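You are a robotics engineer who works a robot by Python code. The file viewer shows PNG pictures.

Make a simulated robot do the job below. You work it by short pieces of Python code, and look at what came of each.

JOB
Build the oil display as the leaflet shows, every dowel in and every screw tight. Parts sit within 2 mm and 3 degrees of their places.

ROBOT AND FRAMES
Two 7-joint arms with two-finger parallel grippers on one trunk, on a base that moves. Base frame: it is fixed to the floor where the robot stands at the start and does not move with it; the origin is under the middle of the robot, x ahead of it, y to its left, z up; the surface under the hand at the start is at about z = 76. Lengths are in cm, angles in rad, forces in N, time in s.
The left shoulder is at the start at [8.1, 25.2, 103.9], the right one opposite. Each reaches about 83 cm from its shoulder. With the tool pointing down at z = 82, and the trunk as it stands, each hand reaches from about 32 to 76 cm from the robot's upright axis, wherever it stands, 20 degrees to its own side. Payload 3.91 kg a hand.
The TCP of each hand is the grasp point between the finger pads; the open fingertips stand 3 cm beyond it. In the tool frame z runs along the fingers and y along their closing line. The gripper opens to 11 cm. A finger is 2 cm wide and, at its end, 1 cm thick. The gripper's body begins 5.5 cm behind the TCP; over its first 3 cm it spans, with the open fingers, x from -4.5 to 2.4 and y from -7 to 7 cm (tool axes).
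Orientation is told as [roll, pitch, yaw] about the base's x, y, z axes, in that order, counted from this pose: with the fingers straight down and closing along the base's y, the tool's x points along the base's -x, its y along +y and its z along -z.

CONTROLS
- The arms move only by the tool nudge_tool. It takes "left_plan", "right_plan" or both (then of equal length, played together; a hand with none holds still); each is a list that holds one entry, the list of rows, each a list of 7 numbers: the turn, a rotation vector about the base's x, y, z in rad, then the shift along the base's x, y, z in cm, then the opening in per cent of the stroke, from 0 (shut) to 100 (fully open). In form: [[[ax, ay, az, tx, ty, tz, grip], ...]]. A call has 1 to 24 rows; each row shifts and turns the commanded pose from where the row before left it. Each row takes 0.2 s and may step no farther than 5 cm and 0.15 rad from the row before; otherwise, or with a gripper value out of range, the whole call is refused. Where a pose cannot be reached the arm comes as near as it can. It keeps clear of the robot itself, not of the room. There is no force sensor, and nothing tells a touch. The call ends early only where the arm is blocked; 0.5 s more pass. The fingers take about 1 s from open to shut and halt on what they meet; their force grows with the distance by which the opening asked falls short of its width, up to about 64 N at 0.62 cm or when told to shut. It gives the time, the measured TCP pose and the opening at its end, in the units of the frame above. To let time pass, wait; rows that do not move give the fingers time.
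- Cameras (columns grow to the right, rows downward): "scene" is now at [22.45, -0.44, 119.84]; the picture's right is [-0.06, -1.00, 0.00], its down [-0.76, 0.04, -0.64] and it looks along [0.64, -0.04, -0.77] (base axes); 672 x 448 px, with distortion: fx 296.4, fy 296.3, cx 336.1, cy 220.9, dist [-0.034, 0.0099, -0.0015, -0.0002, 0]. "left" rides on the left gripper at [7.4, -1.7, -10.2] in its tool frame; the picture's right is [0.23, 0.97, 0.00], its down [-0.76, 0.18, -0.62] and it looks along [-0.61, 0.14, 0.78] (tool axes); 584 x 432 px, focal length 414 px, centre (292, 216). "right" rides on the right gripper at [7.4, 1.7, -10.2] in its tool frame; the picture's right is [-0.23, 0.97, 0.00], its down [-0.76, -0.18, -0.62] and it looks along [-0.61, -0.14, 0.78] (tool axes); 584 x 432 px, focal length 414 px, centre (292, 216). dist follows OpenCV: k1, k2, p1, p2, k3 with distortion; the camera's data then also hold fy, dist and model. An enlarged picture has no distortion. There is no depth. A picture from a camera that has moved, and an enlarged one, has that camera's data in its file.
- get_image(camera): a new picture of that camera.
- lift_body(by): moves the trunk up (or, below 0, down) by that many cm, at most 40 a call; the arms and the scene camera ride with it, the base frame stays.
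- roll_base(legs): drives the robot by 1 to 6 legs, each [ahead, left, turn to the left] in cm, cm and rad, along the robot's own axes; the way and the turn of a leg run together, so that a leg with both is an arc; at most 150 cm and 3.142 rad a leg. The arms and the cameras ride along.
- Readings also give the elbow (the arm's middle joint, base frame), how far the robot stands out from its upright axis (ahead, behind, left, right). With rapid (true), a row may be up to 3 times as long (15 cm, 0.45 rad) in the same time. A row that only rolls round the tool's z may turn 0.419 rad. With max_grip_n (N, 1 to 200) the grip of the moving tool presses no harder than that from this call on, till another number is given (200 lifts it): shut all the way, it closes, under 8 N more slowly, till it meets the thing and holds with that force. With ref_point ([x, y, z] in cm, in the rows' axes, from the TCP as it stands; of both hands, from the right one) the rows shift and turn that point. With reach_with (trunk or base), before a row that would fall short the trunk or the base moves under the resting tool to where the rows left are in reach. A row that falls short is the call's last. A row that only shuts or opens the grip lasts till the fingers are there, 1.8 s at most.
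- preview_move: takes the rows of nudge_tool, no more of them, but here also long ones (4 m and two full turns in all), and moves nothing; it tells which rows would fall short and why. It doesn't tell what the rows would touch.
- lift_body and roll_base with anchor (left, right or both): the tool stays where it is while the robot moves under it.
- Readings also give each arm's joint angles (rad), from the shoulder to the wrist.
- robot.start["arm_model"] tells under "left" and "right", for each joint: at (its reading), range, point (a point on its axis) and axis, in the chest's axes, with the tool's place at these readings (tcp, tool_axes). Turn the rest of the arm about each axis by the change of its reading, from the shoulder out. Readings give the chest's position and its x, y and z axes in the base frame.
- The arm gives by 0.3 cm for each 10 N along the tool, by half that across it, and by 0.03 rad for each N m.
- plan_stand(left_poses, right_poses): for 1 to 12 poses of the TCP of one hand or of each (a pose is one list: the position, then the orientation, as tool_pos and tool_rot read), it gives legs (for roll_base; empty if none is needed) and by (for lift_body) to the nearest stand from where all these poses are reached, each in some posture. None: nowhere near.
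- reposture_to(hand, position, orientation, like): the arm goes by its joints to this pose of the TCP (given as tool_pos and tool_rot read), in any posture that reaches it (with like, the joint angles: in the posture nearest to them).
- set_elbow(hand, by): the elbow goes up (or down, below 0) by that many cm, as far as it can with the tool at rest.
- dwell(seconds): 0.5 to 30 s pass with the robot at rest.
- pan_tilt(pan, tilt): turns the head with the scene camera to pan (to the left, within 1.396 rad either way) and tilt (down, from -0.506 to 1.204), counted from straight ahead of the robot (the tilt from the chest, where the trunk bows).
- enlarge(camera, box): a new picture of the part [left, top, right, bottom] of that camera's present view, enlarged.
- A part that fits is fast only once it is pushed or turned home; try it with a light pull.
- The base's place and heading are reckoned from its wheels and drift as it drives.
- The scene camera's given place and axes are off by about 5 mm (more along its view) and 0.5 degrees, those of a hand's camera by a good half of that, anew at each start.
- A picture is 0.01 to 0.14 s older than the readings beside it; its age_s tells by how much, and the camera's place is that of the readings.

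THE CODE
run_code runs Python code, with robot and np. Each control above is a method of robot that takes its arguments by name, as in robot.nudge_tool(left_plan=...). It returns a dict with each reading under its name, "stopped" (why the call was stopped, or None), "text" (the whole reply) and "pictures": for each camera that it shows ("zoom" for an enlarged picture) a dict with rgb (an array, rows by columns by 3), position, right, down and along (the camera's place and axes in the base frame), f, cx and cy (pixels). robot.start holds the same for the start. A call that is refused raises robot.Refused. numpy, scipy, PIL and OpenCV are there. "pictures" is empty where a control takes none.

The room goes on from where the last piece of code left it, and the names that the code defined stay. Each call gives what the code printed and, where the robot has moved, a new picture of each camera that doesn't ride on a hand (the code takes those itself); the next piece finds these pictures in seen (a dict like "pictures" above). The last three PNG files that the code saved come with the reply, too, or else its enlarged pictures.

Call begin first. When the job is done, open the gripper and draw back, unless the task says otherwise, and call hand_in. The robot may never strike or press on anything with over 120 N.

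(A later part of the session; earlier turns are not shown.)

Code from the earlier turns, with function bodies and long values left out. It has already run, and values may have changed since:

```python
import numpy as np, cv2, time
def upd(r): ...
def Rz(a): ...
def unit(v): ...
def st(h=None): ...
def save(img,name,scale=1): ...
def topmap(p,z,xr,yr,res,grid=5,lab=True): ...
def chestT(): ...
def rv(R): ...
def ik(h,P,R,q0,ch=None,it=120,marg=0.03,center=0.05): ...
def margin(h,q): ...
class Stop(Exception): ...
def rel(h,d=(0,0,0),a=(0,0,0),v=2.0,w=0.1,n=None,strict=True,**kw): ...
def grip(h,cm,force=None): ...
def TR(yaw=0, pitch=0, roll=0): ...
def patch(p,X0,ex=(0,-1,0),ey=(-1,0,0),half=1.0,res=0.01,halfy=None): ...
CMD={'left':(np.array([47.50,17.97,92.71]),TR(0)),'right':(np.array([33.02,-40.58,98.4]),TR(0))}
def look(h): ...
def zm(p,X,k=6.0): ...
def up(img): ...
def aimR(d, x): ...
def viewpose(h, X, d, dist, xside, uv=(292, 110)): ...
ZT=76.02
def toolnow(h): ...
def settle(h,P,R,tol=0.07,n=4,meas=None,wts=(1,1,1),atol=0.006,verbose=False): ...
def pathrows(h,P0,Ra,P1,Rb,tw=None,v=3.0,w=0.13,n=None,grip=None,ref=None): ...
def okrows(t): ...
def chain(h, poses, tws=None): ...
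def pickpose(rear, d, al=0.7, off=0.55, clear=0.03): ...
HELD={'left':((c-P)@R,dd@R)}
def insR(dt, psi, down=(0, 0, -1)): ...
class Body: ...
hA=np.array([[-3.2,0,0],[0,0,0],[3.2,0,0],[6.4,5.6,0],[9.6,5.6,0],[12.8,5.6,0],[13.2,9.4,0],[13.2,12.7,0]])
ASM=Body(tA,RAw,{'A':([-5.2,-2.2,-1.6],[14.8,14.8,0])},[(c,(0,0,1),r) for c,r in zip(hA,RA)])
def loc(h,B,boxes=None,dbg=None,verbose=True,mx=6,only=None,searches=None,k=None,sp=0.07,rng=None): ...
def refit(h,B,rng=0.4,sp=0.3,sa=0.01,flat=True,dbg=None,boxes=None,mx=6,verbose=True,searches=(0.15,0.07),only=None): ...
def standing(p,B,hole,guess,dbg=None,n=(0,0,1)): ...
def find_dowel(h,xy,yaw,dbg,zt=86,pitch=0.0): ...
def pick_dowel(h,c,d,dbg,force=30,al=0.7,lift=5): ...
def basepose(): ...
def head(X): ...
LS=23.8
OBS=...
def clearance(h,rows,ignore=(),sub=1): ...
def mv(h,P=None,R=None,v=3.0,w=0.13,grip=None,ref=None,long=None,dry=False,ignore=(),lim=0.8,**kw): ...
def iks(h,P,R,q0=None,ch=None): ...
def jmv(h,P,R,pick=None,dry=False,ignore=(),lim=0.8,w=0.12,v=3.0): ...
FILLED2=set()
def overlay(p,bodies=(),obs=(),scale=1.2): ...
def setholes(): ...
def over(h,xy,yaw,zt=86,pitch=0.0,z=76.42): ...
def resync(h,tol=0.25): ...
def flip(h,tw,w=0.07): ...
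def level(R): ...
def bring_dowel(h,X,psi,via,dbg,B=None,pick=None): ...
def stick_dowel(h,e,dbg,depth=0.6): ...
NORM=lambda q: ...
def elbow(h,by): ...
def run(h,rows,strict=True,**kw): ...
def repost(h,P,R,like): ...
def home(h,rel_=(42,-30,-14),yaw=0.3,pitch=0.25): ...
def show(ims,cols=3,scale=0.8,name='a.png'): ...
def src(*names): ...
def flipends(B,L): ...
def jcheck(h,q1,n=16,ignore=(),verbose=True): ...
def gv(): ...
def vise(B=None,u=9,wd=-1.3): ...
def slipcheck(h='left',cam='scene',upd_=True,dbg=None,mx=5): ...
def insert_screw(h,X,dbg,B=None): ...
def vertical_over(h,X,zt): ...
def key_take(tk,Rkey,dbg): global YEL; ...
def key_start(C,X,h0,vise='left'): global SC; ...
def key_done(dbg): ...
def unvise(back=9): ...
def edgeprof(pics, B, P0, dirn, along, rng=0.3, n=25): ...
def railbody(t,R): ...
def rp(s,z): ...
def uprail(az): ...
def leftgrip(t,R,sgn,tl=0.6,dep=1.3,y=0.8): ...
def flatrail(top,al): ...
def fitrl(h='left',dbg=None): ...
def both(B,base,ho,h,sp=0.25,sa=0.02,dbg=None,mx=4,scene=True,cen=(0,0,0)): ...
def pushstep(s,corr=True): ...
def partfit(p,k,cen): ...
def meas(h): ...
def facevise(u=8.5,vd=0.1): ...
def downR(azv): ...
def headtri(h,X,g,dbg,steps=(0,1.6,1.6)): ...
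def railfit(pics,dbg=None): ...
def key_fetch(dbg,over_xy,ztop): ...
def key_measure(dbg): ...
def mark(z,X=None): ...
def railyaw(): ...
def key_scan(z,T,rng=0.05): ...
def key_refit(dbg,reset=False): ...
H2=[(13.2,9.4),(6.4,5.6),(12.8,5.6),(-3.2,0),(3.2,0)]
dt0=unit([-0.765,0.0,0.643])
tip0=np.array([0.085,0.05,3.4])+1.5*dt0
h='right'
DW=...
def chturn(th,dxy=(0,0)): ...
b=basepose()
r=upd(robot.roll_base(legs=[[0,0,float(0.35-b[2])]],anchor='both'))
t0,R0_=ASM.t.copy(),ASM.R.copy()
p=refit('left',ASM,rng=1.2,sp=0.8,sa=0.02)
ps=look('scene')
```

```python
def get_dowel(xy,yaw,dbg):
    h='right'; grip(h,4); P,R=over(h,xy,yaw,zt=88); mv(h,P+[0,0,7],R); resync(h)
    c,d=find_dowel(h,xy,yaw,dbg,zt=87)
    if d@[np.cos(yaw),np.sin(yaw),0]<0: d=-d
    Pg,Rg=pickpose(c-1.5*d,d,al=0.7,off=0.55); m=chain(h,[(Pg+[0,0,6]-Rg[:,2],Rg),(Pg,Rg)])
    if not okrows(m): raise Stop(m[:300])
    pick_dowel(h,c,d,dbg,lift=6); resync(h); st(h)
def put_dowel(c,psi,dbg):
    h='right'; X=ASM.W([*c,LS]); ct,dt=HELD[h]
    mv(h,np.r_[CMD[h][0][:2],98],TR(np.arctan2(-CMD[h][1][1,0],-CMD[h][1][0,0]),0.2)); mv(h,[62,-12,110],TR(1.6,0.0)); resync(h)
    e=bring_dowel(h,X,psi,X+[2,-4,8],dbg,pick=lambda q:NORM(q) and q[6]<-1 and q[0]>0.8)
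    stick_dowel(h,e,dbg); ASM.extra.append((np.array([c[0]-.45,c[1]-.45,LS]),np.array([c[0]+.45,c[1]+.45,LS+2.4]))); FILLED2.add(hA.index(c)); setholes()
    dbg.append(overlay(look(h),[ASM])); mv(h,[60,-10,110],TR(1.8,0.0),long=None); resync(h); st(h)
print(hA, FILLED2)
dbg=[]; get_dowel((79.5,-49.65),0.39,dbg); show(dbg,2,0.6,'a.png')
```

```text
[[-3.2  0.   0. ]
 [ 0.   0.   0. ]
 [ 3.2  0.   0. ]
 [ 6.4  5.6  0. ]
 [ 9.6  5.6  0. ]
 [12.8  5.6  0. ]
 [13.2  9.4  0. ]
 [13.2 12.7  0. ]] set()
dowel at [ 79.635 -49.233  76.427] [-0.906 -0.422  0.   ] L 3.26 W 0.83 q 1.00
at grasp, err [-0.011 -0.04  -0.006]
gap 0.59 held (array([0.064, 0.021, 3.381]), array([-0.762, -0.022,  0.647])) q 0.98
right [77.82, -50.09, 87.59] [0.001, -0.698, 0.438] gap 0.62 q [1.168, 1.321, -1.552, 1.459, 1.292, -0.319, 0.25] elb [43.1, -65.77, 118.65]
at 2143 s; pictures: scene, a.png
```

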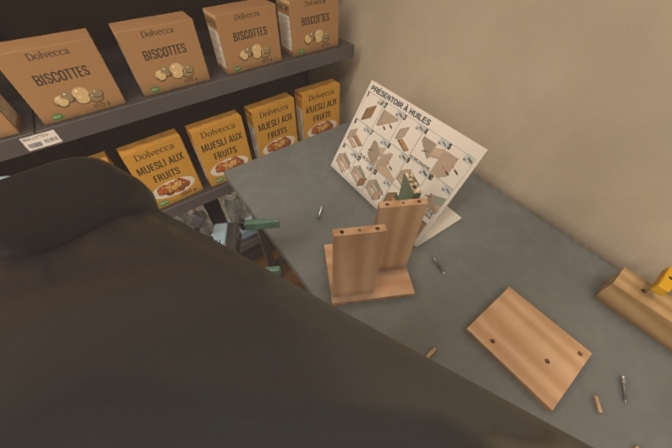

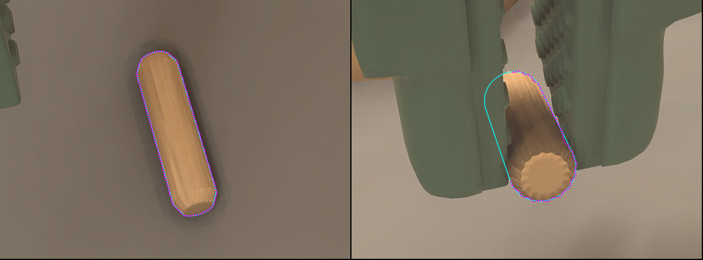

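```python
def partbody(k):
    lo,hi=ASM.parts[k]
    B=Body(ASM.t,ASM.R,{k:(lo,hi)},[x for x in ASM.holes if x[1][2]>0 and x[0][2]>20 and (x[0][:2]>lo[:2]).all() and (x[0][:2]<hi[:2]).all()],extra=[v for kk,v in ASM.parts.items() if kk!=k and kk!='A']+ASM.extra); return B
def put_dowel(i,psi,dbg):
    h='right'; c=hA[i][:2]; X=ASM.W([*c,LS]); ct,dt=HELD[h]; k='S1' if i<3 else 'S2' if i<6 else 'R'
    mv(h,np.r_[CMD[h][0][:2],98],TR(np.arctan2(-CMD[h][1][1,0],-CMD[h][1][0,0]),0.2)); mv(h,[60,-14,110],TR(1.4,0.0)); resync(h)
    e=bring_dowel(h,X,psi,X+[2,-4,8],dbg,B=partbody(k),pick=lambda q:NORM(q) and q[6]<-1 and q[0]>0.8)
    stick_dowel(h,e,dbg); ASM.extra.append((np.array([c[0]-.45,c[1]-.45,LS]),np.array([c[0]+.45,c[1]+.45,LS+2.4]))); FILLED2.add(i); setholes()
    dbg.append(overlay(look(h),[ASM])); rel(h,(0,0,2)); jmv(h,[58,-12,110],TR(1.4,0.0),pick=lambda q:NORM(q) and q[0]>0.8); resync(h)
dbg=[]; put_dowel(6,1.1,dbg); print(len(ASM.holes)); show(dbg,2,0.9,'a.png')
```

```text
resync right [-0.024  0.081  0.33 ] [ 0.002 -0.004  0.002]
jmv right [ 1.72  0.33 -1.53  1.68  0.97 -0.93 -2.37] -> [ 1.82  0.33 -1.66  1.68  0.99 -0.84 -2.28]
right [59.26, 11.91, 106.17] [0.037, 0.875, -1.997] gap 0.62 q [1.698, 0.202, -1.702, 1.581, 0.81, -0.808, -2.178] elb [55.14, -31.22, 122.91]
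  peg err [-0.058  0.101 -0.95 ] tilt [-0.006  0.007] q 0.98 nh 1 [ 0.021 -0.002 -0.084]
  peg err [ 0.068 -0.065  0.032] tilt [ 0.005 -0.002] q 0.98 nh 1 [ 0.054  0.01  -0.074]
  peg err [ 0.012  0.01  -0.009] tilt [ 0.005 -0.002] q 0.94 nh 1 [ 0.031 -0.047 -0.109]
  depth 0.23 give [0.052 0.124 0.015]
  depth 0.37 give [0.061 0.075 0.148]
  depth 0.51 give [0.041 0.075 0.31 ]
  depth 0.61 give [0.069 0.032 0.491]
  resync right [ 0.05   0.024 -0.282] [ 0.003 -0.001 -0.006]
jmv right [ 1.65  0.52 -1.32  1.78  1.53 -1.78  0.21] -> [ 1.66  0.52 -1.33  1.78  1.53 -1.78  0.2 ]
7
at 2168 s; pictures: scene, a.png
```

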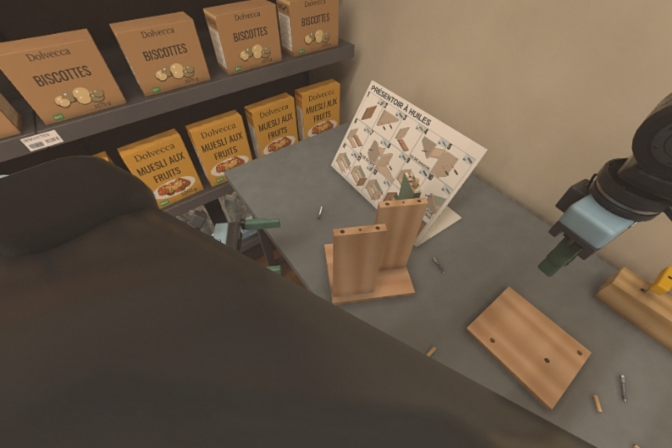

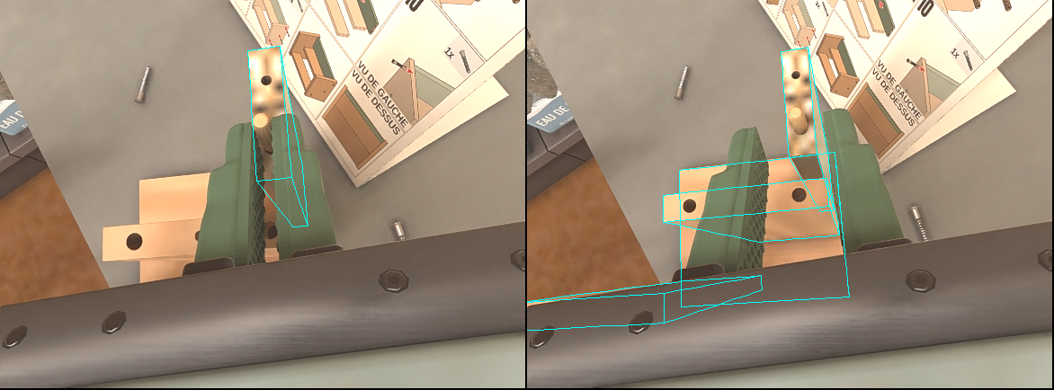

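```python
dbg=[]; get_dowel((66.4,-35.0),0.65,dbg); put_dowel(3,1.1,dbg); show(dbg,2,0.6,'a.png')
```

```text
dowel at [ 66.385 -35.15   76.423] [-0.774 -0.633  0.   ] L 3.24 W 0.83 q 1.00
at grasp, err [ 0.011 -0.105 -0.045]
gap 0.61 held (array([0.104, 0.027, 3.428]), array([-0.761, -0.013,  0.648])) q 0.96
right [64.66, -36.45, 87.58] [0.004, -0.697, 0.681] gap 0.6 q [0.892, 1.339, -1.358, 1.99, 0.539, -0.511, 0.848] elb [41.22, -66.92, 117.28]
  resync right [ 0.227  0.172 -0.065] [ 0.003  0.003 -0.   ]
jmv right [ 1.66  0.28 -1.46  1.88  0.83 -1.13 -2.18] -> [ 1.81  0.3  -1.62  1.89  0.87 -1.01 -2.06]
  resync right [-0.066 -0.115  0.417] [0.004 0.001 0.005]
right [51.33, 12.28, 106.06] [0.029, 0.866, -2.009] gap 0.6 q [1.681, 0.143, -1.698, 1.763, 0.684, -0.993, -1.969] elb [54.54, -29.51, 122.01]
  peg err [ 0.137 -0.022 -0.845] tilt [0.004 0.005] q 1.00 nh 4 [ 0.023 -0.088 -0.125]
  peg err [-0.081 -0.038 -0.058] tilt [0.004 0.006] q 1.00 nh 4 [ 0.029 -0.114 -0.079]
  peg err [-0.008  0.045  0.058] tilt [0.004 0.006] q 1.00 nh 4 [ 0.058 -0.153 -0.174]
  depth 0.26 give [-0.12   0.05   0.049]
  depth 0.41 give [-0.017  0.007  0.197]
  depth 0.42 give [-0.022 -0.008  0.476]
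  resync right [-0.124 -0.256 -0.241] [-0.002 -0.     0.   ]
jmv right [ 1.64  0.52 -1.32  1.78  1.52 -1.79  0.21] -> [ 1.66  0.52 -1.34  1.77  1.53 -1.77  0.2 ]
  resync right [ 0.053  0.27  -0.075] [ 0.     0.002 -0.002]
at 2204 s; pictures: scene, a.png
```

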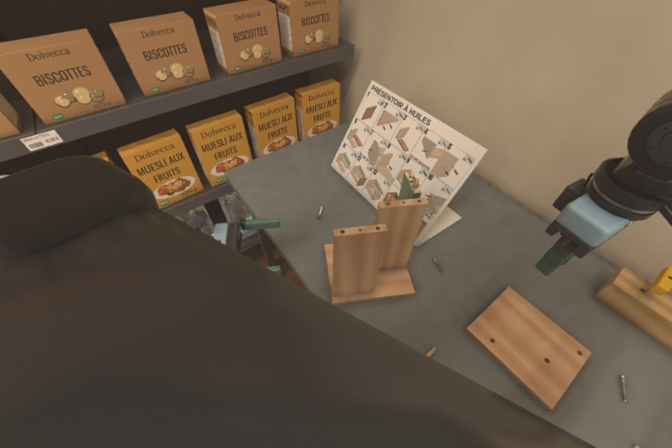

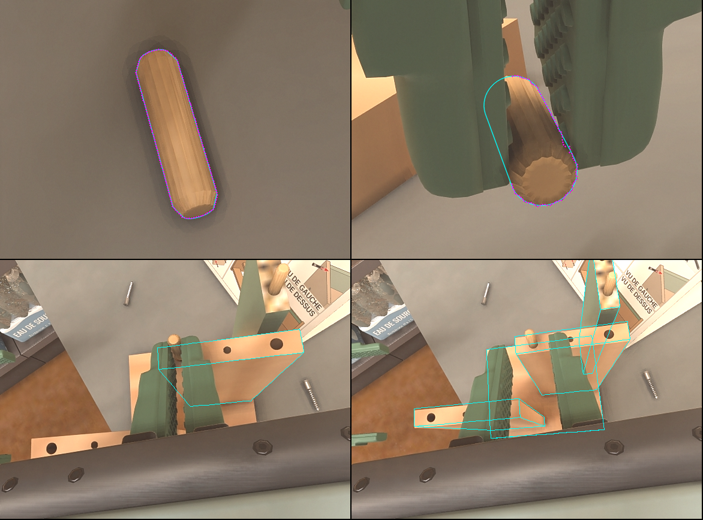

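```python
dbg=[]; get_dowel((64.35,-43.6),1.44,dbg); put_dowel(5,1.1,dbg); show(dbg,2,0.6,'a.png')
h='right'; grip(h,11); P,R=over(h,(58,-43),0.3,zt=90); mv(h,P+[0,0,6],R); mv(h,P,R); resync(h); p=look(h); save(topmap(p,76.4,(52,66),(-50,-36),0.035,grid=2),'b.png')
```

```text
dowel at [ 64.347 -43.655  76.428] [0.168 0.986 0.   ] L 3.25 W 0.83 q 1.00
at grasp, err [0.027 0.024 0.014]
gap 0.58 held (array([0.023, 0.039, 3.329]), array([-0.76 , -0.011,  0.65 ])) q 0.91
right [64.08, -45.95, 87.45] [0.001, -0.701, 1.404] gap 0.57 q [0.909, 1.443, -1.36, 1.597, 2.342, -0.661, -1.504] elb [39.44, -68.38, 120.23]
  resync right [-0.243 -0.286  0.017] [-0.002 -0.001  0.002]
jmv right [ 1.63  0.4  -1.42  1.84  0.9  -1.05 -2.34] -> [ 1.74  0.4  -1.55  1.82  0.95 -0.96 -2.27]
  resync right [ 0.249  0.268 -0.071] [0.002 0.003 0.003]
right [56.9, 9.2, 106.1] [0.021, 0.862, -2.018] gap 0.57 q [1.616, 0.279, -1.613, 1.742, 0.742, -0.934, -2.166] elb [55.24, -34.01, 120.33]
  peg err [ 0.098 -0.111 -0.817] tilt [0.002 0.001] q 0.75 nh 0 [-0.006 -0.081 -0.003]
  peg err [-0.076  0.01  -0.056] tilt [0.001 0.001] q 1.00 nh 0 [-0.03  -0.164 -0.113]
  peg err [-0.054  0.016 -0.056] tilt [0.002 0.   ] q 1.00 nh 0 [-0.027 -0.161 -0.116]
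  peg err [ 0.037 -0.056 -0.058] tilt [0.002 0.001] q 1.00 nh 0 [-0.068 -0.125 -0.087]
  peg err [-0.048  0.014 -0.048] tilt [0.003 0.   ] q 1.00 nh 0 [-0.063 -0.129 -0.091]
  depth 0.16 give [-0.062 -0.058  0.042]
  depth 0.28 give [-0.065 -0.094  0.212]
  depth 0.53 give [0.013 0.023 0.254]
  depth 0.59 give [0.101 0.047 0.484]
jmv right [ 1.64  0.52 -1.32  1.78  1.52 -1.79  0.21] -> [ 1.66  0.53 -1.34  1.78  1.54 -1.76  0.21]
at 2250 s; pictures: scene, a.png, b.png
```

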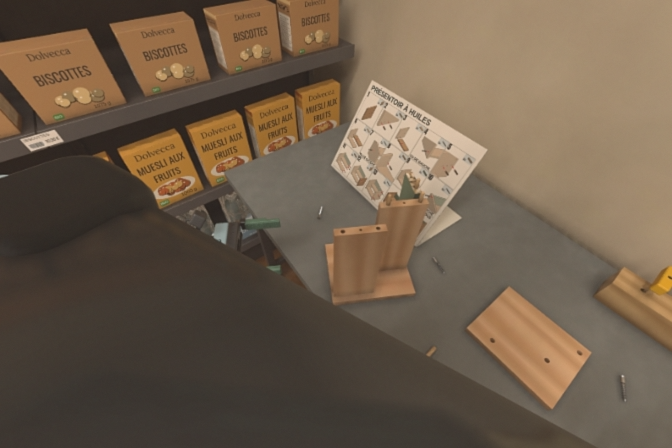

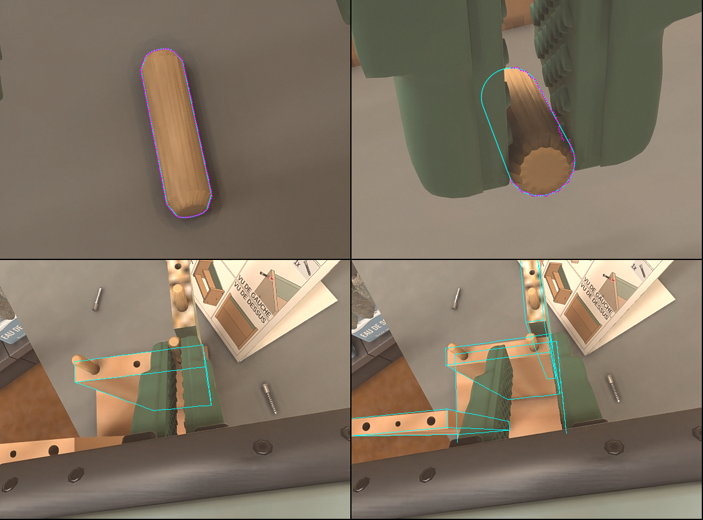

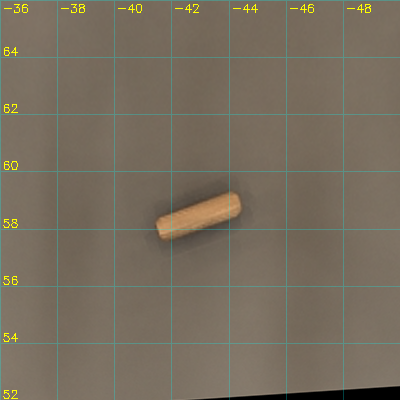

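```python
dbg=[]; get_dowel((58.45,-42.95),1.9,dbg); put_dowel(0,1.3,dbg); show(dbg,2,0.6,'a.png')
```

```text
dowel at [ 58.369 -42.903  76.428] [-0.346  0.938  0.   ] L 3.23 W 0.83 q 1.00
at grasp, err [0.001 0.035 0.018]
gap 0.6 held (array([0.023, 0.039, 3.334]), array([-0.759, -0.019,  0.651])) q 0.92
right [59.04, -45.06, 87.38] [0.001, -0.696, 1.927] gap 0.6 q [0.895, 1.395, -1.311, 1.571, 2.246, -1.011, -1.822] elb [40.2, -67.74, 119.24]
jmv right [ 1.66  0.21 -1.48  2.06  0.82 -1.17 -2.14] -> [ 1.83  0.21 -1.62  2.06  0.86 -1.05 -2.  ]
  resync right [0.066 0.039 0.271] [-0.006  0.001 -0.004]
right [40.89, 12.46, 106.17] [0.036, 0.864, -1.801] gap 0.6 q [1.7, 0.063, -1.726, 1.932, 0.653, -1.025, -1.927] elb [53.82, -27.21, 122.68]
  peg err [-0.038 -0.197 -0.896] tilt [0.    0.006] q 1.00 nh 2 [ 0.045 -0.186 -0.029]
  peg err [ 0.071 -0.067  0.144] tilt [0.002 0.006] q 1.00 nh 2 [ 0.055 -0.167  0.004]
  peg err [-0.038  0.007 -0.067] tilt [0.002 0.005] q 1.00 nh 2 [ 0.1   -0.154  0.006]
  depth 0.14 give [-0.057 -0.108  0.045]
  depth 0.42 give [-0.137 -0.174  0.052]
  depth 0.54 give [-0.089 -0.234  0.23 ]
  depth 0.80 give [-0.123 -0.233  0.264]
  resync right [-0.073 -0.344 -0.201] [ 0.002 -0.004  0.003]
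jmv right [ 1.88  0.54 -1.62  1.78  1.69 -1.56  0.2 ] -> [ 1.68  0.52 -1.37  1.76  1.54 -1.75  0.2 ]
  resync right [ 0.087  0.299 -0.131] [-0.002 -0.001  0.001]
at 2295 s; pictures: scene, a.png
```

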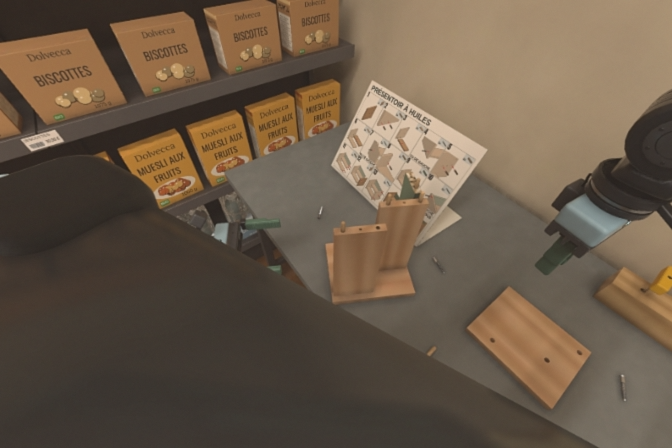

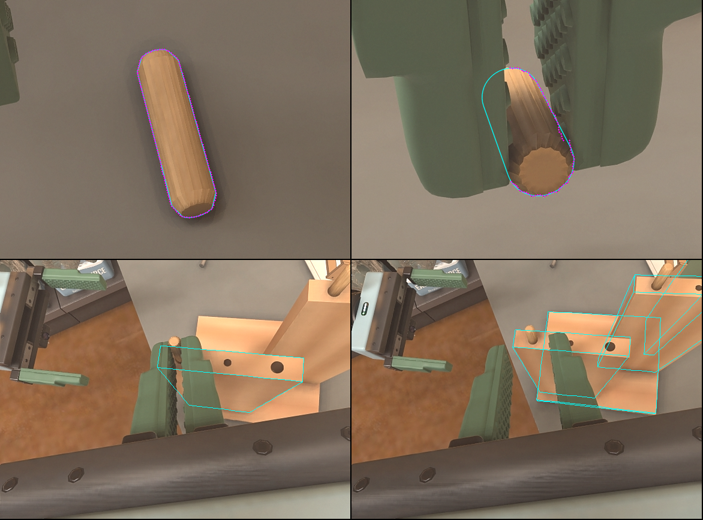

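```python
dbg=[]; get_dowel((48.5,-7.6),0.15,dbg); put_dowel(2,1.3,dbg); show(dbg,2,0.6,'a.png')
```

```text
dowel at [48.341 -7.718 76.425] [-0.999 -0.044  0.   ] L 3.20 W 0.82 q 1.00
at grasp, err [0.062 0.013 0.015]
gap 0.58 held (array([0.052, 0.053, 3.372]), array([-0.757, -0.011,  0.654])) q 0.98
right [46.36, -8.17, 87.65] [-0.002, -0.7, 0.044] gap 0.64 q [1.283, 0.204, -1.906, 1.976, 0.421, -1.826, 2.204] elb [51.63, -33.06, 109.31]
  resync right [ 0.146  0.231 -0.061] [ 0.005  0.004 -0.   ]
jmv right [ 1.65  0.38 -1.46  2.07  0.9  -1.07 -2.27] -> [ 1.8   0.38 -1.61  2.08  0.91 -0.96 -2.15]
  resync right [-0.328 -0.092  0.135] [ 0.003  0.001 -0.003]
right [46.23, 9.12, 106.12] [0.015, 0.86, -1.813] gap 0.64 q [1.662, 0.237, -1.688, 1.953, 0.712, -0.934, -2.086] elb [55.23, -32.7, 121.89]
  peg err [ 0.117 -0.182 -0.865] tilt [-0.002 -0.002] q 0.97 nh 0 [ 0.031 -0.04  -0.066]
  peg err [-0.244  0.087 -0.108] tilt [-0.001 -0.002] q 1.00 nh 1 [-0.075  0.026 -0.218]
  peg err [-0.015  0.039 -0.022] tilt [-0.001 -0.003] q 1.00 nh 1 [-0.026  0.026 -0.216]
  depth 0.01 give [-0.048 -0.102  0.214]
  depth 0.46 give [-0.111 -0.104  0.065]
  depth 0.52 give [-0.121 -0.099  0.294]
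  depth 0.69 give [-0.038  0.036  0.425]
jmv right [ 2.4   0.34 -2.31  1.78  2.16 -1.05  0.01] -> [ 1.72  0.53 -1.42  1.76  1.57 -1.71  0.2 ]
  resync right [ 0.257  0.11  -0.228] [-0.001 -0.001 -0.002]
at 2333 s; pictures: scene, a.png
```

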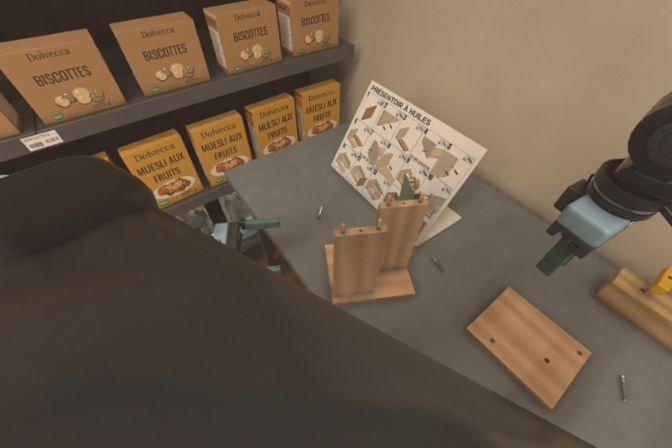

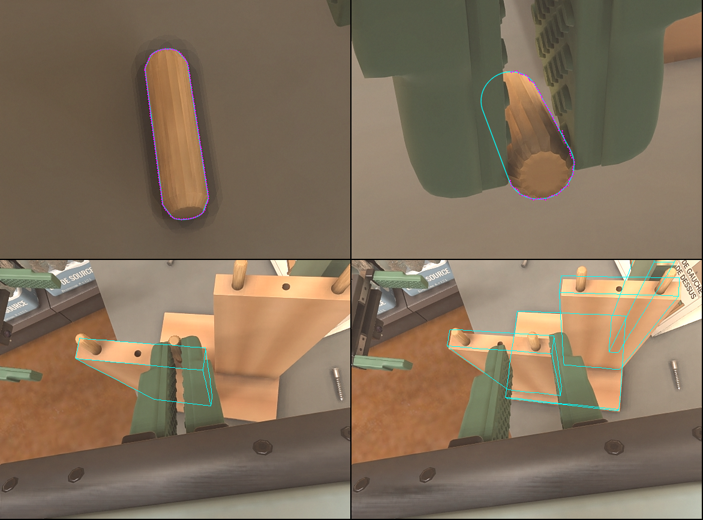

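```python
h='right'
print(OBS['table'],OBS['stool'])
for th in (0.37,0.7,1.0):
  for dz in (0,-10):
    Rc,tc=chturn(th); ch=(Rc,tc+[0,0,dz]); print('== heading',th,dz)
    for y in (-24,-36):
      for az in (0.0,0.4):
        for sg in (1,-1):
            z=np.array([np.cos(az),np.sin(az),0]); R=aimR(z,sg*np.cross([0,0,1],z)); P=np.array([35.6+0.044*y-3.7,y,76.82])
            s=[q for q in iks(h,P,R,q0=np.array([0,0.6,-0.3,1.8,1.2,-1,0]),ch=ch) if margin(h,q).min()>0.15]
            if s: print('   ',y,az,sg,[q.round(1) for q in s[:2]])
```

```text
[(array([70.554,  8.83 , 74.   ]), array([[ 0.999,  0.051,  0.   ],
       [-0.051,  0.999,  0.   ],
       [ 0.   ,  0.   ,  1.   ]]), array([-34.3 , -62.  ,  -2.02]), array([34.3 , 62.  ,  2.02]))] [(array([-11.346, -59.475,  22.   ]), array([[ 1.   ,  0.007,  0.   ],
       [-0.007,  1.   ,  0.   ],
       [ 0.   ,  0.   ,  1.   ]]), array([-19., -19., -23.]), array([19., 19., 23.]))]
== heading 0.37 0
    -24 0.0 1 [array([-0. ,  0.3, -1.4,  1.5, -1.6, -1.8, -2.7]), array([-0.5,  0.1, -0.7,  1.5,  1. ,  1.3,  0.6])]
    -24 0.0 -1 [array([-0.4,  0.2, -0.9,  1.5, -2.1, -1.4,  0.6])]
    -24 0.4 1 [array([-0.7, -0.2, -0.1,  1.6, -0.1,  0.9,  1.4]), array([-0.5,  0.3, -0.8,  1.6, -2.3, -1.1, -2.4])]
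    -24 0.4 -1 [array([-0.6,  0.1, -0.5,  1.6,  0.4,  0.9, -2.1]), array([-0.5,  0.3, -0.8,  1.6, -2.3, -1.1,  0.8])]
    -36 0.0 1 [array([-0.2,  0.6, -1.3,  1.6, -1.7, -1.8, -2.5]), array([-0.8, -0.2,  0. ,  1.6,  0.2,  1. ,  1.4])]
    -36 0.0 -1 [array([-0.8, -0.1, -0.1,  1.6,  0.5,  1. , -2. ]), array([-0.6,  0.3, -0.6,  1.6, -2.2, -1.3,  0.8])]
    -36 0.4 1 [array([-0.8,  0.1, -0.1,  1.6,  0.1,  1. ,  1.5]), array([-0.7,  0.5, -0.6,  1.6, -2.4, -1.1, -2.1])]
    -36 0.4 -1 [array([-0.7,  0.4, -0.5,  1.6,  0.7,  1.1, -2.1]), array([-0.8, -0.2,  0.3,  1.6, -0.5,  1. , -1.2])]
== heading 0.37 -10
    -24 0.0 1 [array([-0.6,  0.1, -0.7,  1.9,  0.9,  1.2,  0.4])]
    -24 0.0 -1 [array([-0.4,  0.3, -1. ,  1.9, -2. , -1.4,  0.3])]
    -24 0.4 1 [array([-0.9, -0.2, -0.2,  2. , -0.2,  0.7,  1.5]), array([-0.7,  0.3, -0.6,  2. , -2.4, -0.8, -2.5])]
    -24 0.4 -1 [array([-0.9,  0. , -0.4,  2. ,  0.3,  0.7, -2.1]), array([-0.6,  0.4, -0.8,  2. , -2.2, -1. ,  0.5])]
    -36 0.0 1 [array([-0.3,  0.7, -1.3,  2. , -1.8, -1.8, -2.8]), array([-1. ,  0.1, -0.3,  2. , -2.4, -1. , -2.3])]
    -36 0.0 -1 [array([-0.8,  0.5, -0.7,  2. , -2.1, -1.3,  0.6])]
    -36 0.4 1 [array([-0.8,  0.6, -0.6,  2. , -2.3, -1.1, -2.4]), array([-0.7,  0.8, -0.8,  2. ,  1. ,  1.2,  0.7])]
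    -36 0.4 -1 [array([-1. ,  0.4, -0.3,  2. ,  0.6,  0.9, -2.1]), array([-1. ,  0.4, -0.4,  2. , -2.5, -0.9,  1. ])]
== heading 0.7 0
    -24 0.0 1 [array([-0.3,  0.2, -1. ,  1.4, -1.8, -1.8, -2.6]), array([-0.6, -0. , -0.6,  1.4,  1. ,  1.5,  0.7])]
    -24 0.0 -1 [array([-0.4,  0.1, -0.8,  1.4, -1.9, -1.7,  0.6])]
    -24 0.4 1 [array([-0.2,  0.4, -1.4,  1.5, -1.7, -1.8, -2.6]), array([-0.8, -0.2, -0.1,  1.5,  0.2,  1.1,  1.2])]
    -24 0.4 -1 [array([-0.7, -0.1, -0.3,  1.5,  0.4,  1.1, -2.1]), array([-0.6,  0.2, -0.7,  1.5, -2.2, -1.4,  0.7])]
    -36 0.0 1 [array([-0.5,  0.3, -0.9,  1.5, -1.8, -1.9, -2.4]), array([-0.7,  0.1, -0.5,  1.5,  1. ,  1.6,  0.9])]
    -36 0.0 -1 [array([-0.7,  0.2, -0.6,  1.5, -2. , -1.6,  0.9])]
    -36 0.4 1 [array([-0.5,  0.6, -1.2,  1.5, -1.9, -1.8, -2.3]), array([-0.9, -0.2,  0.1,  1.5,  0. ,  1.2,  1.6])]
    -36 0.4 -1 [array([-0.9,  0.1, -0.3,  1.5,  0.5,  1.3, -1.9]), array([-0.8,  0.3, -0.5,  1.5, -2.4, -1.4,  1. ])]
== heading 0.7 -10
    -24 0.0 1 [array([-0.8, -0. , -0.6,  1.8,  0.9,  1.4,  0.5])]
    -24 0.0 -1 [array([-0.9, -0.2, -0.4,  1.8,  0.6,  1.2, -2.4]), array([-0.5,  0.2, -1. ,  1.8, -2. , -1.7,  0.3])]
    -24 0.4 1 [array([-0.8,  0.3, -0.7,  1.9,  0.9,  1.3,  0.5]), array([-0.9,  0.1, -0.5,  1.9, -2.5, -1.1, -2.4])]
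    -24 0.4 -1 [array([-0.7,  0.4, -0.8,  1.9, -2.1, -1.4,  0.5])]
    -36 0.0 1 [array([-0.7,  0.5, -0.9,  1.9, -1.9, -1.8, -2.6]), array([-0.9,  0.2, -0.6,  1.9,  1. ,  1.5,  0.7])]
    -36 0.0 -1 [array([-0.8,  0.4, -0.7,  1.9, -2. , -1.7,  0.6])]
    -36 0.4 1 [array([-0.5,  0.8, -1.2,  1.9, -1.9, -1.8, -2.6]), array([-0.8,  0.6, -0.9,  1.9,  1. ,  1.6,  0.7])]
== heading 1.0 0
    -24 0.0 1 [array([-0.6, -0.2, -0.5,  1.4,  1. ,  1.7,  0.8])]
    -24 0.4 1 [array([-0.4,  0.3, -1. ,  1.4, -1.9, -1.8, -2.5]), array([-0.7,  0.1, -0.6,  1.4,  1. ,  1.6,  0.8])]
    -24 0.4 -1 [array([-0.6,  0.1, -0.7,  1.4, -2.1, -1.6,  0.8])]
    -36 0.0 1 [array([-0.8, -0. , -0.5,  1.3,  1.1,  1.8,  1. ])]
    -36 0.0 -1 [array([-0.7,  0. , -0.6,  1.3, -1.9, -1.9,  1. ])]
    -36 0.4 1 [array([-0.7,  0.3, -0.8,  1.3,  1.1,  1.8,  1. ])]
    -36 0.4 -1 [array([-0.9, -0.2, -0.1,  1.3,  0.5,  1.5, -1.8]), array([-0.8,  0.1, -0.5,  1.3, -2.2, -1.7,  1.1])]
== heading 1.0 -10
    -24 0.0 1 [array([-0.7,  0. , -0.8,  1.8, -2.1, -1.8, -2.7]), array([-0.8, -0.1, -0.6,  1.8,  0.9,  1.6,  0.6])]
    -24 0.4 1 [array([-0.6,  0.4, -1. ,  1.8, -2. , -1.8, -2.7]), array([-0.8,  0.2, -0.7,  1.8,  0.9,  1.5,  0.6])]
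    -24 0.4 -1 [array([-0.7,  0.3, -0.9,  1.8, -2.1, -1.7,  0.5])]
at 2333 s; pictures: none, as the robot has not moved
```

```python
def turnbase(th):
    b=basepose(); r=upd(robot.roll_base(legs=[[0,0,float(th-b[2])]],anchor='both')); print('stopped',r['stopped'])
    for hh_ in ('left','right'): CMD[hh_]=toolnow(hh_)
    print(basepose()); st()
    if r['stopped']: raise Stop(r['text'])
h='right'; mv(h,[62,-4,112],TR(1.2,0)); turnbase(0.72)
grip(h,11); X=ASM.W([9.6,5.6,LS]); mv(h,X+[0,-2,11],TR(1.02,0)); resync(h)
t0,R0_=ASM.t.copy(),ASM.R.copy(); p=refit(h,ASM,rng=0.8,sp=0.6,sa=0.02); ASM.R=level(ASM.R); ASM.t[2]=ZT+1.6; print(ASM.t-t0,rv(ASM.R@R0_.T)); st(h)
head(ASM.W([5,5,20])); show([up(overlay(p,[ASM]))],1,1,'a.png')
```

```text
stopped None
[ 12.29  -17.09    0.708]
left [31.75, 26.77, 92.44] [-0.365, 1.561, 2.235] gap 10.99 q [0.389, 0.796, -0.583, 1.548, 2.546, -0.881, 1.281] elb [-11.97, 25.3, 101.63]
right [62.28, -4.67, 112.01] [-0.006, -0.006, 1.197] gap 2.52 q [1.742, 0.796, -1.384, 1.791, 1.599, -1.747, 0.508] elb [63.29, -35.03, 125.16]
  resync right [ 0.168 -0.227  0.029] [-0.004  0.001 -0.003]
fitbody segs 32 holes 3 med 0.0095 inl 0.91 x [ 0.003 -0.002  0.001  0.062 -0.386 -0.013] sd [0.003 0.003 0.007]
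[ 0.063 -0.392  0.   ] [0.    0.    0.001]
right [55.55, 10.75, 112.45] [-0.002, 0.004, 1.017] gap 11.03 q [1.775, 0.304, -1.412, 1.388, 1.567, -1.744, 0.777] elb [59.39, -19.41, 126.35]
at 2342 s; pictures: scene, a.png
```

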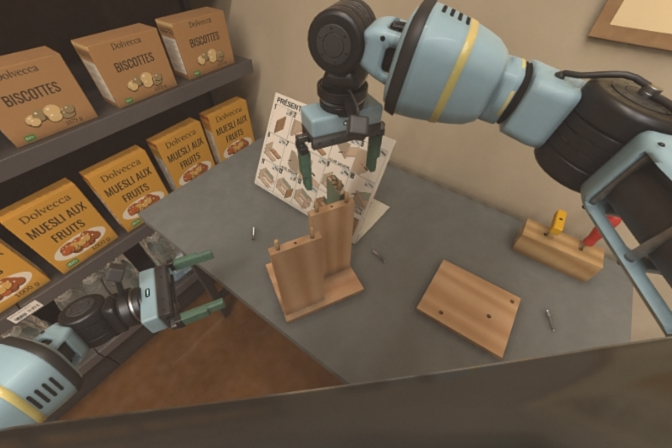

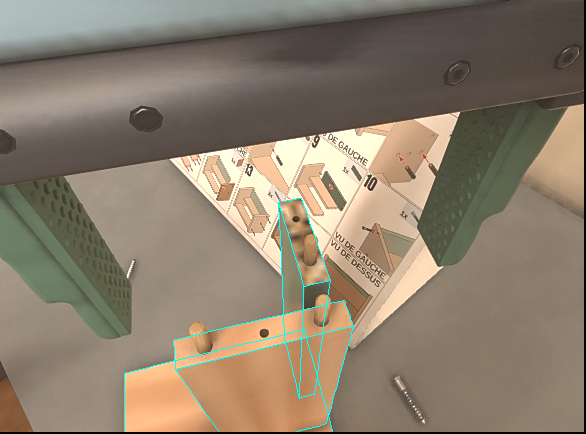

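```python
h='right'; grip(h,0,60)
def press2(i,top=2.55,maxgive=2.5):
    h='right'; c=hA[i][:2]; X=ASM.W([*c,LS]); R=TR(1.02,0); Pp=X+[0,0,top+0.4+3.05]
    mv(h,np.r_[CMD[h][0][:2],Pp[2]+1.5],R); mv(h,Pp+[0,0,1.5],R); resync(h); mv(h,Pp,R,v=1,ignore=['tip']); settle(h,Pp,R,tol=0.1,atol=0.015,n=2)
    off=toolnow(h)[0]-CMD[h][0]; log=[]
    for k in range(16):
        g0=log[-1][1] if log else 0
        s=0.6 if g0<1.3 else 0.3; rel(h,(0,0,-s),v=0.2); P,Rn=toolnow(h); g=P-CMD[h][0]-off; zz=(P+Rn[:,2]*3.05)[2]-X[2]; log.append((round(float(zz),2),round(float(g[2]),2)))
        if g[2]>maxgive-0.15: break
    print(i,log)
    while g[2]>0.2: s=min(0.9,g[2]); rel(h,(0,0,s),v=0.45); g[2]-=s
    rel(h,(0,0,3)); resync(h)
press2(3)
grip(h,11); p=loc(h,partbody('S2')); d_=[]; standing(p,ASM,[6.4,5.6,LS],(0.9,1.1,1.3),d_); grip(h,0,60); show([up(i) for i in d_],2,1,'a.png')
```

```text
3 [(2.38, 0.16), (2.25, 0.63), (1.91, 0.89), (1.63, 1.22), (1.44, 1.62), (1.24, 1.72), (1.09, 1.88), (1.03, 2.11), (0.91, 2.29), (0.75, 2.43)]
fitbody segs 7 holes 2 med 0.0020 inl 1.00 x [ 0.001  0.003 -0.007 -0.069 -0.162 -0.024] sd [0.03  0.013 0.031]
stands out 1.10 axis [ 0.004 -0.004 -1.   ] q 0.72
at 2362 s; pictures: scene, a.png
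```

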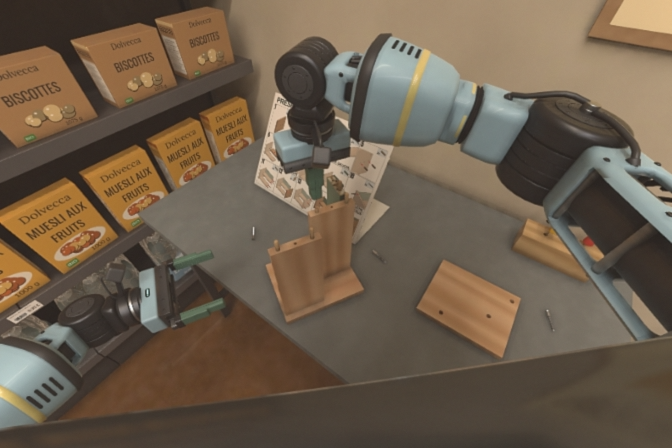

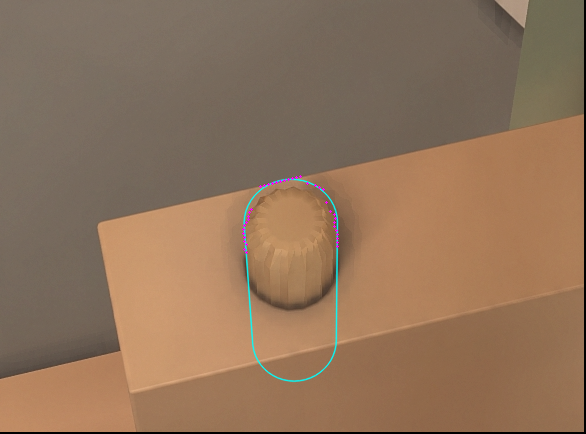

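```python
rel('right',(0,0,3))
v=ASM.R[:,0]; w=ASM.R[:,1]; X=ASM.W([6.4,4.5,LS+0.8])
for xs,uv in (([0,0,1],(292,120)),([0,0,-1],(292,120))):
    Pv,Rv=viewpose('left',X,v-0.45*w+[0,0,-0.12],30,xs,uv=uv); print(Pv,Rv[:,2],[q.round(2) for q in iks('left',Pv,Rv) if NORM(q)]); print(mv('left',Pv,Rv,dry=True))
```

```text
[ 41.795  27.171 101.945] [ 0.623 -0.715  0.317] [array([ 0.76,  0.42, -0.53,  1.1 ,  2.53, -1.38,  1.46])]
clear [(5.2, 'tip', 'ASM', 4), (7.3, 'finger', 'ASM', 4), (12.2, 'body', 'ASM', 4), (14.7, 'body', 'table', 0), (15.0, 'tip', 'otherarm', 4)] q [ 0.805  0.479 -0.661  1.096  2.656 -1.339  1.397]
True
[ 43.11   27.512 106.22 ] [ 0.398 -0.76  -0.514] [array([ 1.27,  0.61, -1.  ,  1.26,  2.1 , -1.4 , -1.25])]
clear [(6.5, 'tip', 'ASM', 20), (8.7, 'finger', 'ASM', 19), (12.7, 'body', 'otherarm', 25), (13.1, 'tip', 'otherarm', 25), (13.9, 'finger', 'otherarm', 19)] q [ 1.106  0.474 -0.626  1.256  1.823 -1.599 -1.168]
True
at 2363 s; pictures: scene
```

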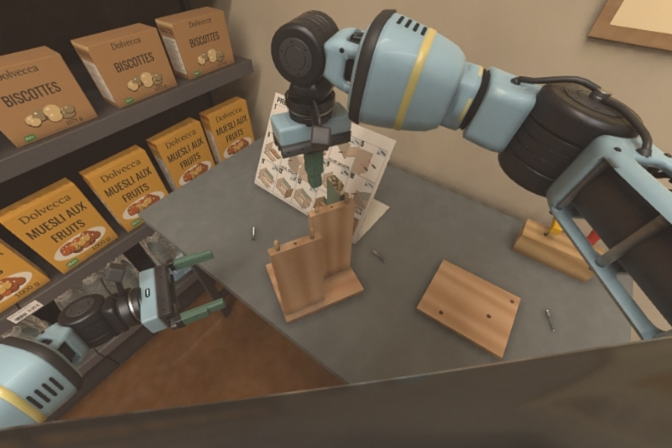

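```python
mv('left',Pv,Rv); resync('left')
def heights(dbg,idx=(0,2,3,5,6),cam='left',p=None):
    p=p or loc(cam,ASM,verbose=False,mx=5); out={}
    for i in idx:
        X=ASM.W([*hA[i][:2],LS]); z=zm(p,X+[0,0,0.8],6); vv=unit((X-p['position'])*[1,1,0]); side=np.cross(vv,[0,0,1])
        im=patch(z,X+[0,0,1.0],side,np.array([0,0,-1.]),1.8,0.0125).copy()
        for hh in np.arange(0,2.8,0.5): y=int(round((1.8-(hh-1.0))/0.0125)); cv2.line(im,(0,y),(60,y),(0,255,255),1); cv2.putText(im,'%.1f'%hh,(2,y-2),0,0.4,(0,255,255),1)
        for hh in np.arange(0,2.8,0.1): y=int(round((1.8-(hh-1.0))/0.0125)); cv2.line(im,(85,y),(100,y),(0,255,255),1)
        dbg.append(im)
    print('elev',np.arcsin(unit(X-p['position'])[2])); return p
dbg=[]; p=heights(dbg); show(dbg,5,1.0,'a.png'); save(up(overlay(p,[ASM])),'b.png')
```

```text
elev -0.11892771711801853
at 2369 s; pictures: scene, a.png, b.png
```

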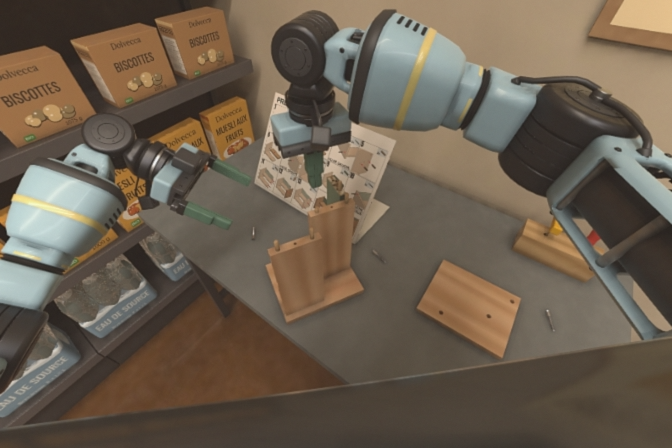

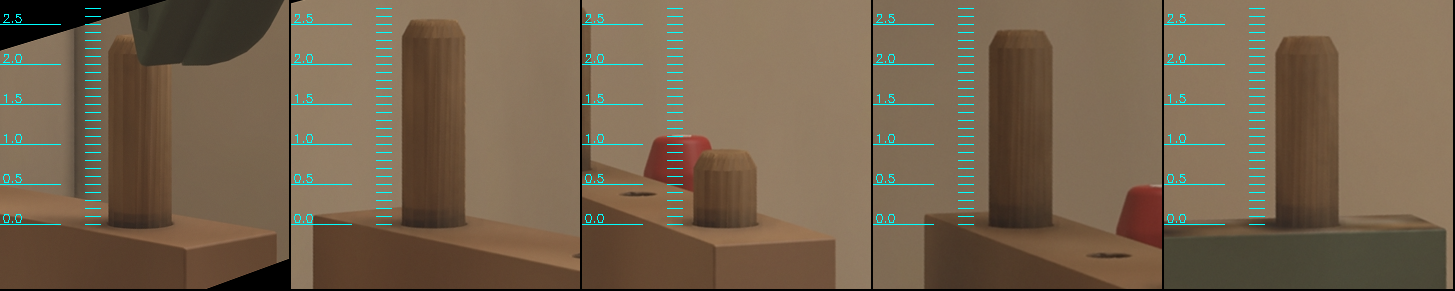

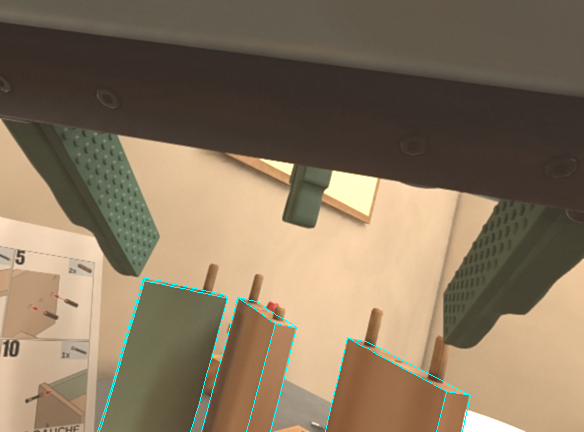

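```python
dbg=[]; press2(5,top=2.45,maxgive=2.8); p=heights(dbg,(3,5)); show(dbg,5,1.0,'a.png')
```

```text
resync right [-0.198  0.267 -0.336] [-0.001  0.003  0.004]
5 [(2.32, 0.08), (2.34, 0.71), (2.02, 0.98), (1.68, 1.24), (1.5, 1.66), (1.39, 1.85), (1.25, 2.01), (1.15, 2.22), (0.97, 2.33), (0.9, 2.56), (0.77, 2.74)]
  resync right [-0.083  0.1    0.254] [ 0.004 -0.005 -0.   ]
elev -0.11848492967003033
at 2385 s; pictures: scene, a.png
```

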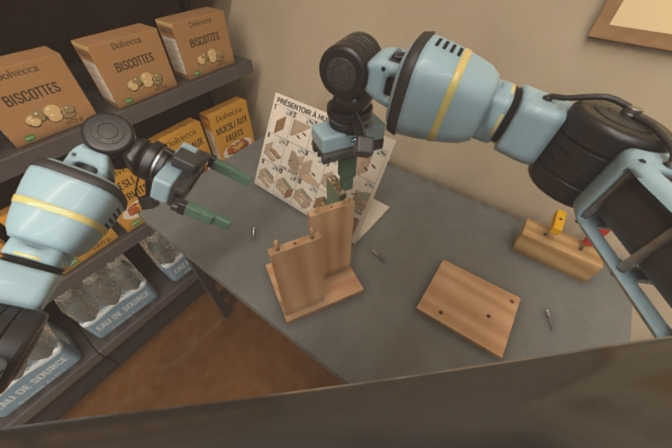

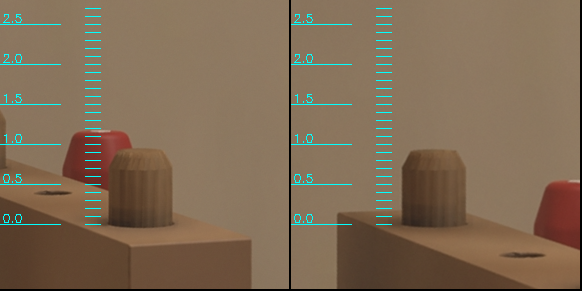

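```python
dbg=[]; press2(6,top=2.4,maxgive=2.75); press2(2,top=2.6,maxgive=2.75)
rel('right',(0,0,2)); p=heights(dbg,(2,6)); show(dbg,5,1.0,'a.png')
print(mv('right',ASM.W([-3.2,0,LS+7.5]),TR(1.02,0),dry=True))
```

```text
6 [(2.25, 0.02), (1.93, 0.31), (1.89, 0.86), (1.67, 1.25), (1.31, 1.49), (1.27, 1.74), (1.16, 1.94), (1.02, 2.1), (0.85, 2.22), (0.75, 2.42), (0.73, 2.7)]
STOPPED: None off by [0.18  0.093 1.954] 0.004574727182020951
Traceback (most recent call last):
  File "code252", line 2, in <module>
    dbg=[]; press2(6,top=2.4,maxgive=2.75); press2(2,top=2.6,maxgive=2.75)
            ~~~~~~^^^^^^^^^^^^^^^^^^^^^^^^
  File "code248", line 12, in press2
    while g[2]>0.2: s=min(0.9,g[2]); rel(h,(0,0,s),v=0.45); g[2]-=s
                                     ~~~^^^^^^^^^^^^^^^^^^
Stop: move not completed
at 2398 s; pictures: scene
```

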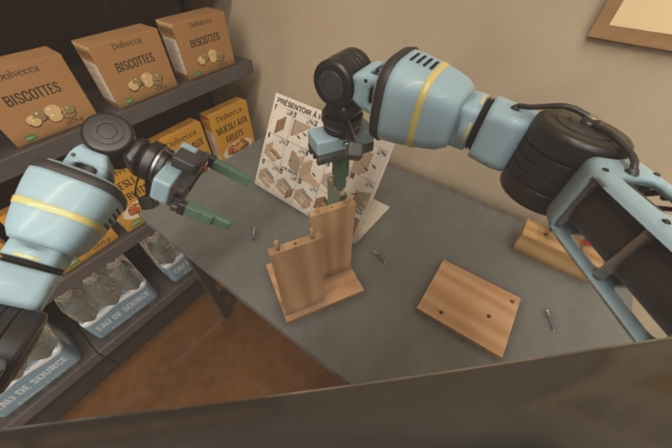

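```python
h='right'
for k in range(4): rel(h,(0,0,0.6),v=0.3,strict=False)
rel(h,(0,0,3),strict=False); CMD[h]=toolnow(h); st(h)
def unload(h,g):
    while g>0.15: s=min(0.6,g); rel(h,(0,0,s),v=0.3); g-=s
def press2(i,top=2.55,maxgive=2.5):
    h='right'; c=hA[i][:2]; X=ASM.W([*c,LS]); R=TR(1.02,0); Pp=X+[0,0,top+0.4+3.05]
    mv(h,np.r_[CMD[h][0][:2],Pp[2]+1.5],R); mv(h,Pp+[0,0,1.5],R); resync(h); mv(h,Pp,R,v=1,ignore=['tip']); settle(h,Pp,R,tol=0.1,atol=0.015,n=2)
    off=toolnow(h)[0]-CMD[h][0]; log=[]
    for k in range(16):
        g0=log[-1][1] if log else 0
        s=0.6 if g0<1.3 else 0.3; rel(h,(0,0,-s),v=0.2); P,Rn=toolnow(h); g=P-CMD[h][0]-off; zz=(P+Rn[:,2]*3.05)[2]-X[2]; log.append((round(float(zz),2),round(float(g[2]),2)))
        if g[2]>maxgive-0.15: break
    print(i,log); unload(h,g[2]); rel(h,(0,0,3)); resync(h)
print(clearance(h,pathrows(h,*CMD[h],ASM.W([-3.2,0,LS+5]),TR(1.02,0)))[0][:5])
dbg=[]; press2(2,top=2.6,maxgive=2.75); press2(0,top=2.4,maxgive=2.75)
rel('right',(0,0,2)); p=heights(dbg); show(dbg,5,1.0,'a.png')
```

```text
right [60.45, 13.73, 108.87] [-0.001, -0.004, 1.024] gap 0.0 q [1.737, 0.22, -1.449, 1.103, 1.504, -1.67, 0.56] elb [58.18, -16.85, 124.93]
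[(-0.4, np.str_('tip'), 'ASM', 6), (1.9, np.str_('finger'), 'ASM', 6), (5.7, np.str_('body'), 'otherarm', 6), (6.0, np.str_('finger'), 'otherarm', 6), (6.5, np.str_('tip'), 'otherarm', 6)]
REPLY: ['stopped in row 2 (right hand): the arm was blocked; the commanded pose is now the measured one']
STOPPED: stopped in row 2 (right hand): the arm was blocked; the commanded pose is now the measured one off by [0.132 0.437 2.499] 0.0014142245926295504
Traceback (most recent call last):
  File "code253", line 17, in <module>
    dbg=[]; press2(2,top=2.6,maxgive=2.75); press2(0,top=2.4,maxgive=2.75)
            ~~~~~~^^^^^^^^^^^^^^^^^^^^^^^^
  File "code253", line 13, in press2
    s=0.6 if g0<1.3 else 0.3; rel(h,(0,0,-s),v=0.2); P,Rn=toolnow(h); g=P-CMD[h][0]-off; zz=(P+Rn[:,2]*3.05)[2]-X[2]; log.append((round(float(zz),2),round(float(g[2]),2)))
                              ~~~^^^^^^^^^^^^^^^^^^
Stop: move not completed
at 2415 s; pictures: scene
```

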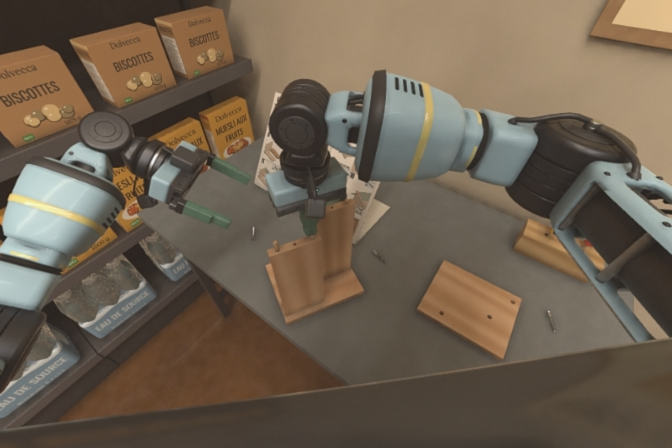

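```python
h='right'; rel(h,(0,0,4),v=1,strict=False); CMD[h]=toolnow(h)
dbg=[]; p=heights(dbg,(2,6))
try: press2(0,top=2.4,maxgive=2.55)
except Stop as e: print(e); rel(h,(0,0,4),v=1,strict=False); CMD[h]=toolnow(h)
rel('right',(0,0,2)); rel('left',-1.0*ASM.R[:,1]+[0,0,0.8]); dbg=[]; p=heights(dbg); show(dbg,5,1.0,'a.png')
```

```text
elev -0.12139457204808261
  resync right [0.25  0.022 0.104] [-0.004 -0.     0.001]
0 [(2.22, -0.0), (2.11, 0.5), (1.88, 0.87), (1.66, 1.24), (1.24, 1.42), (1.2, 1.68), (1.03, 1.81), (0.86, 1.94), (0.75, 2.14), (0.79, 2.47)]
elev -0.14174937882890642
at 2436 s; pictures: scene, a.png
```

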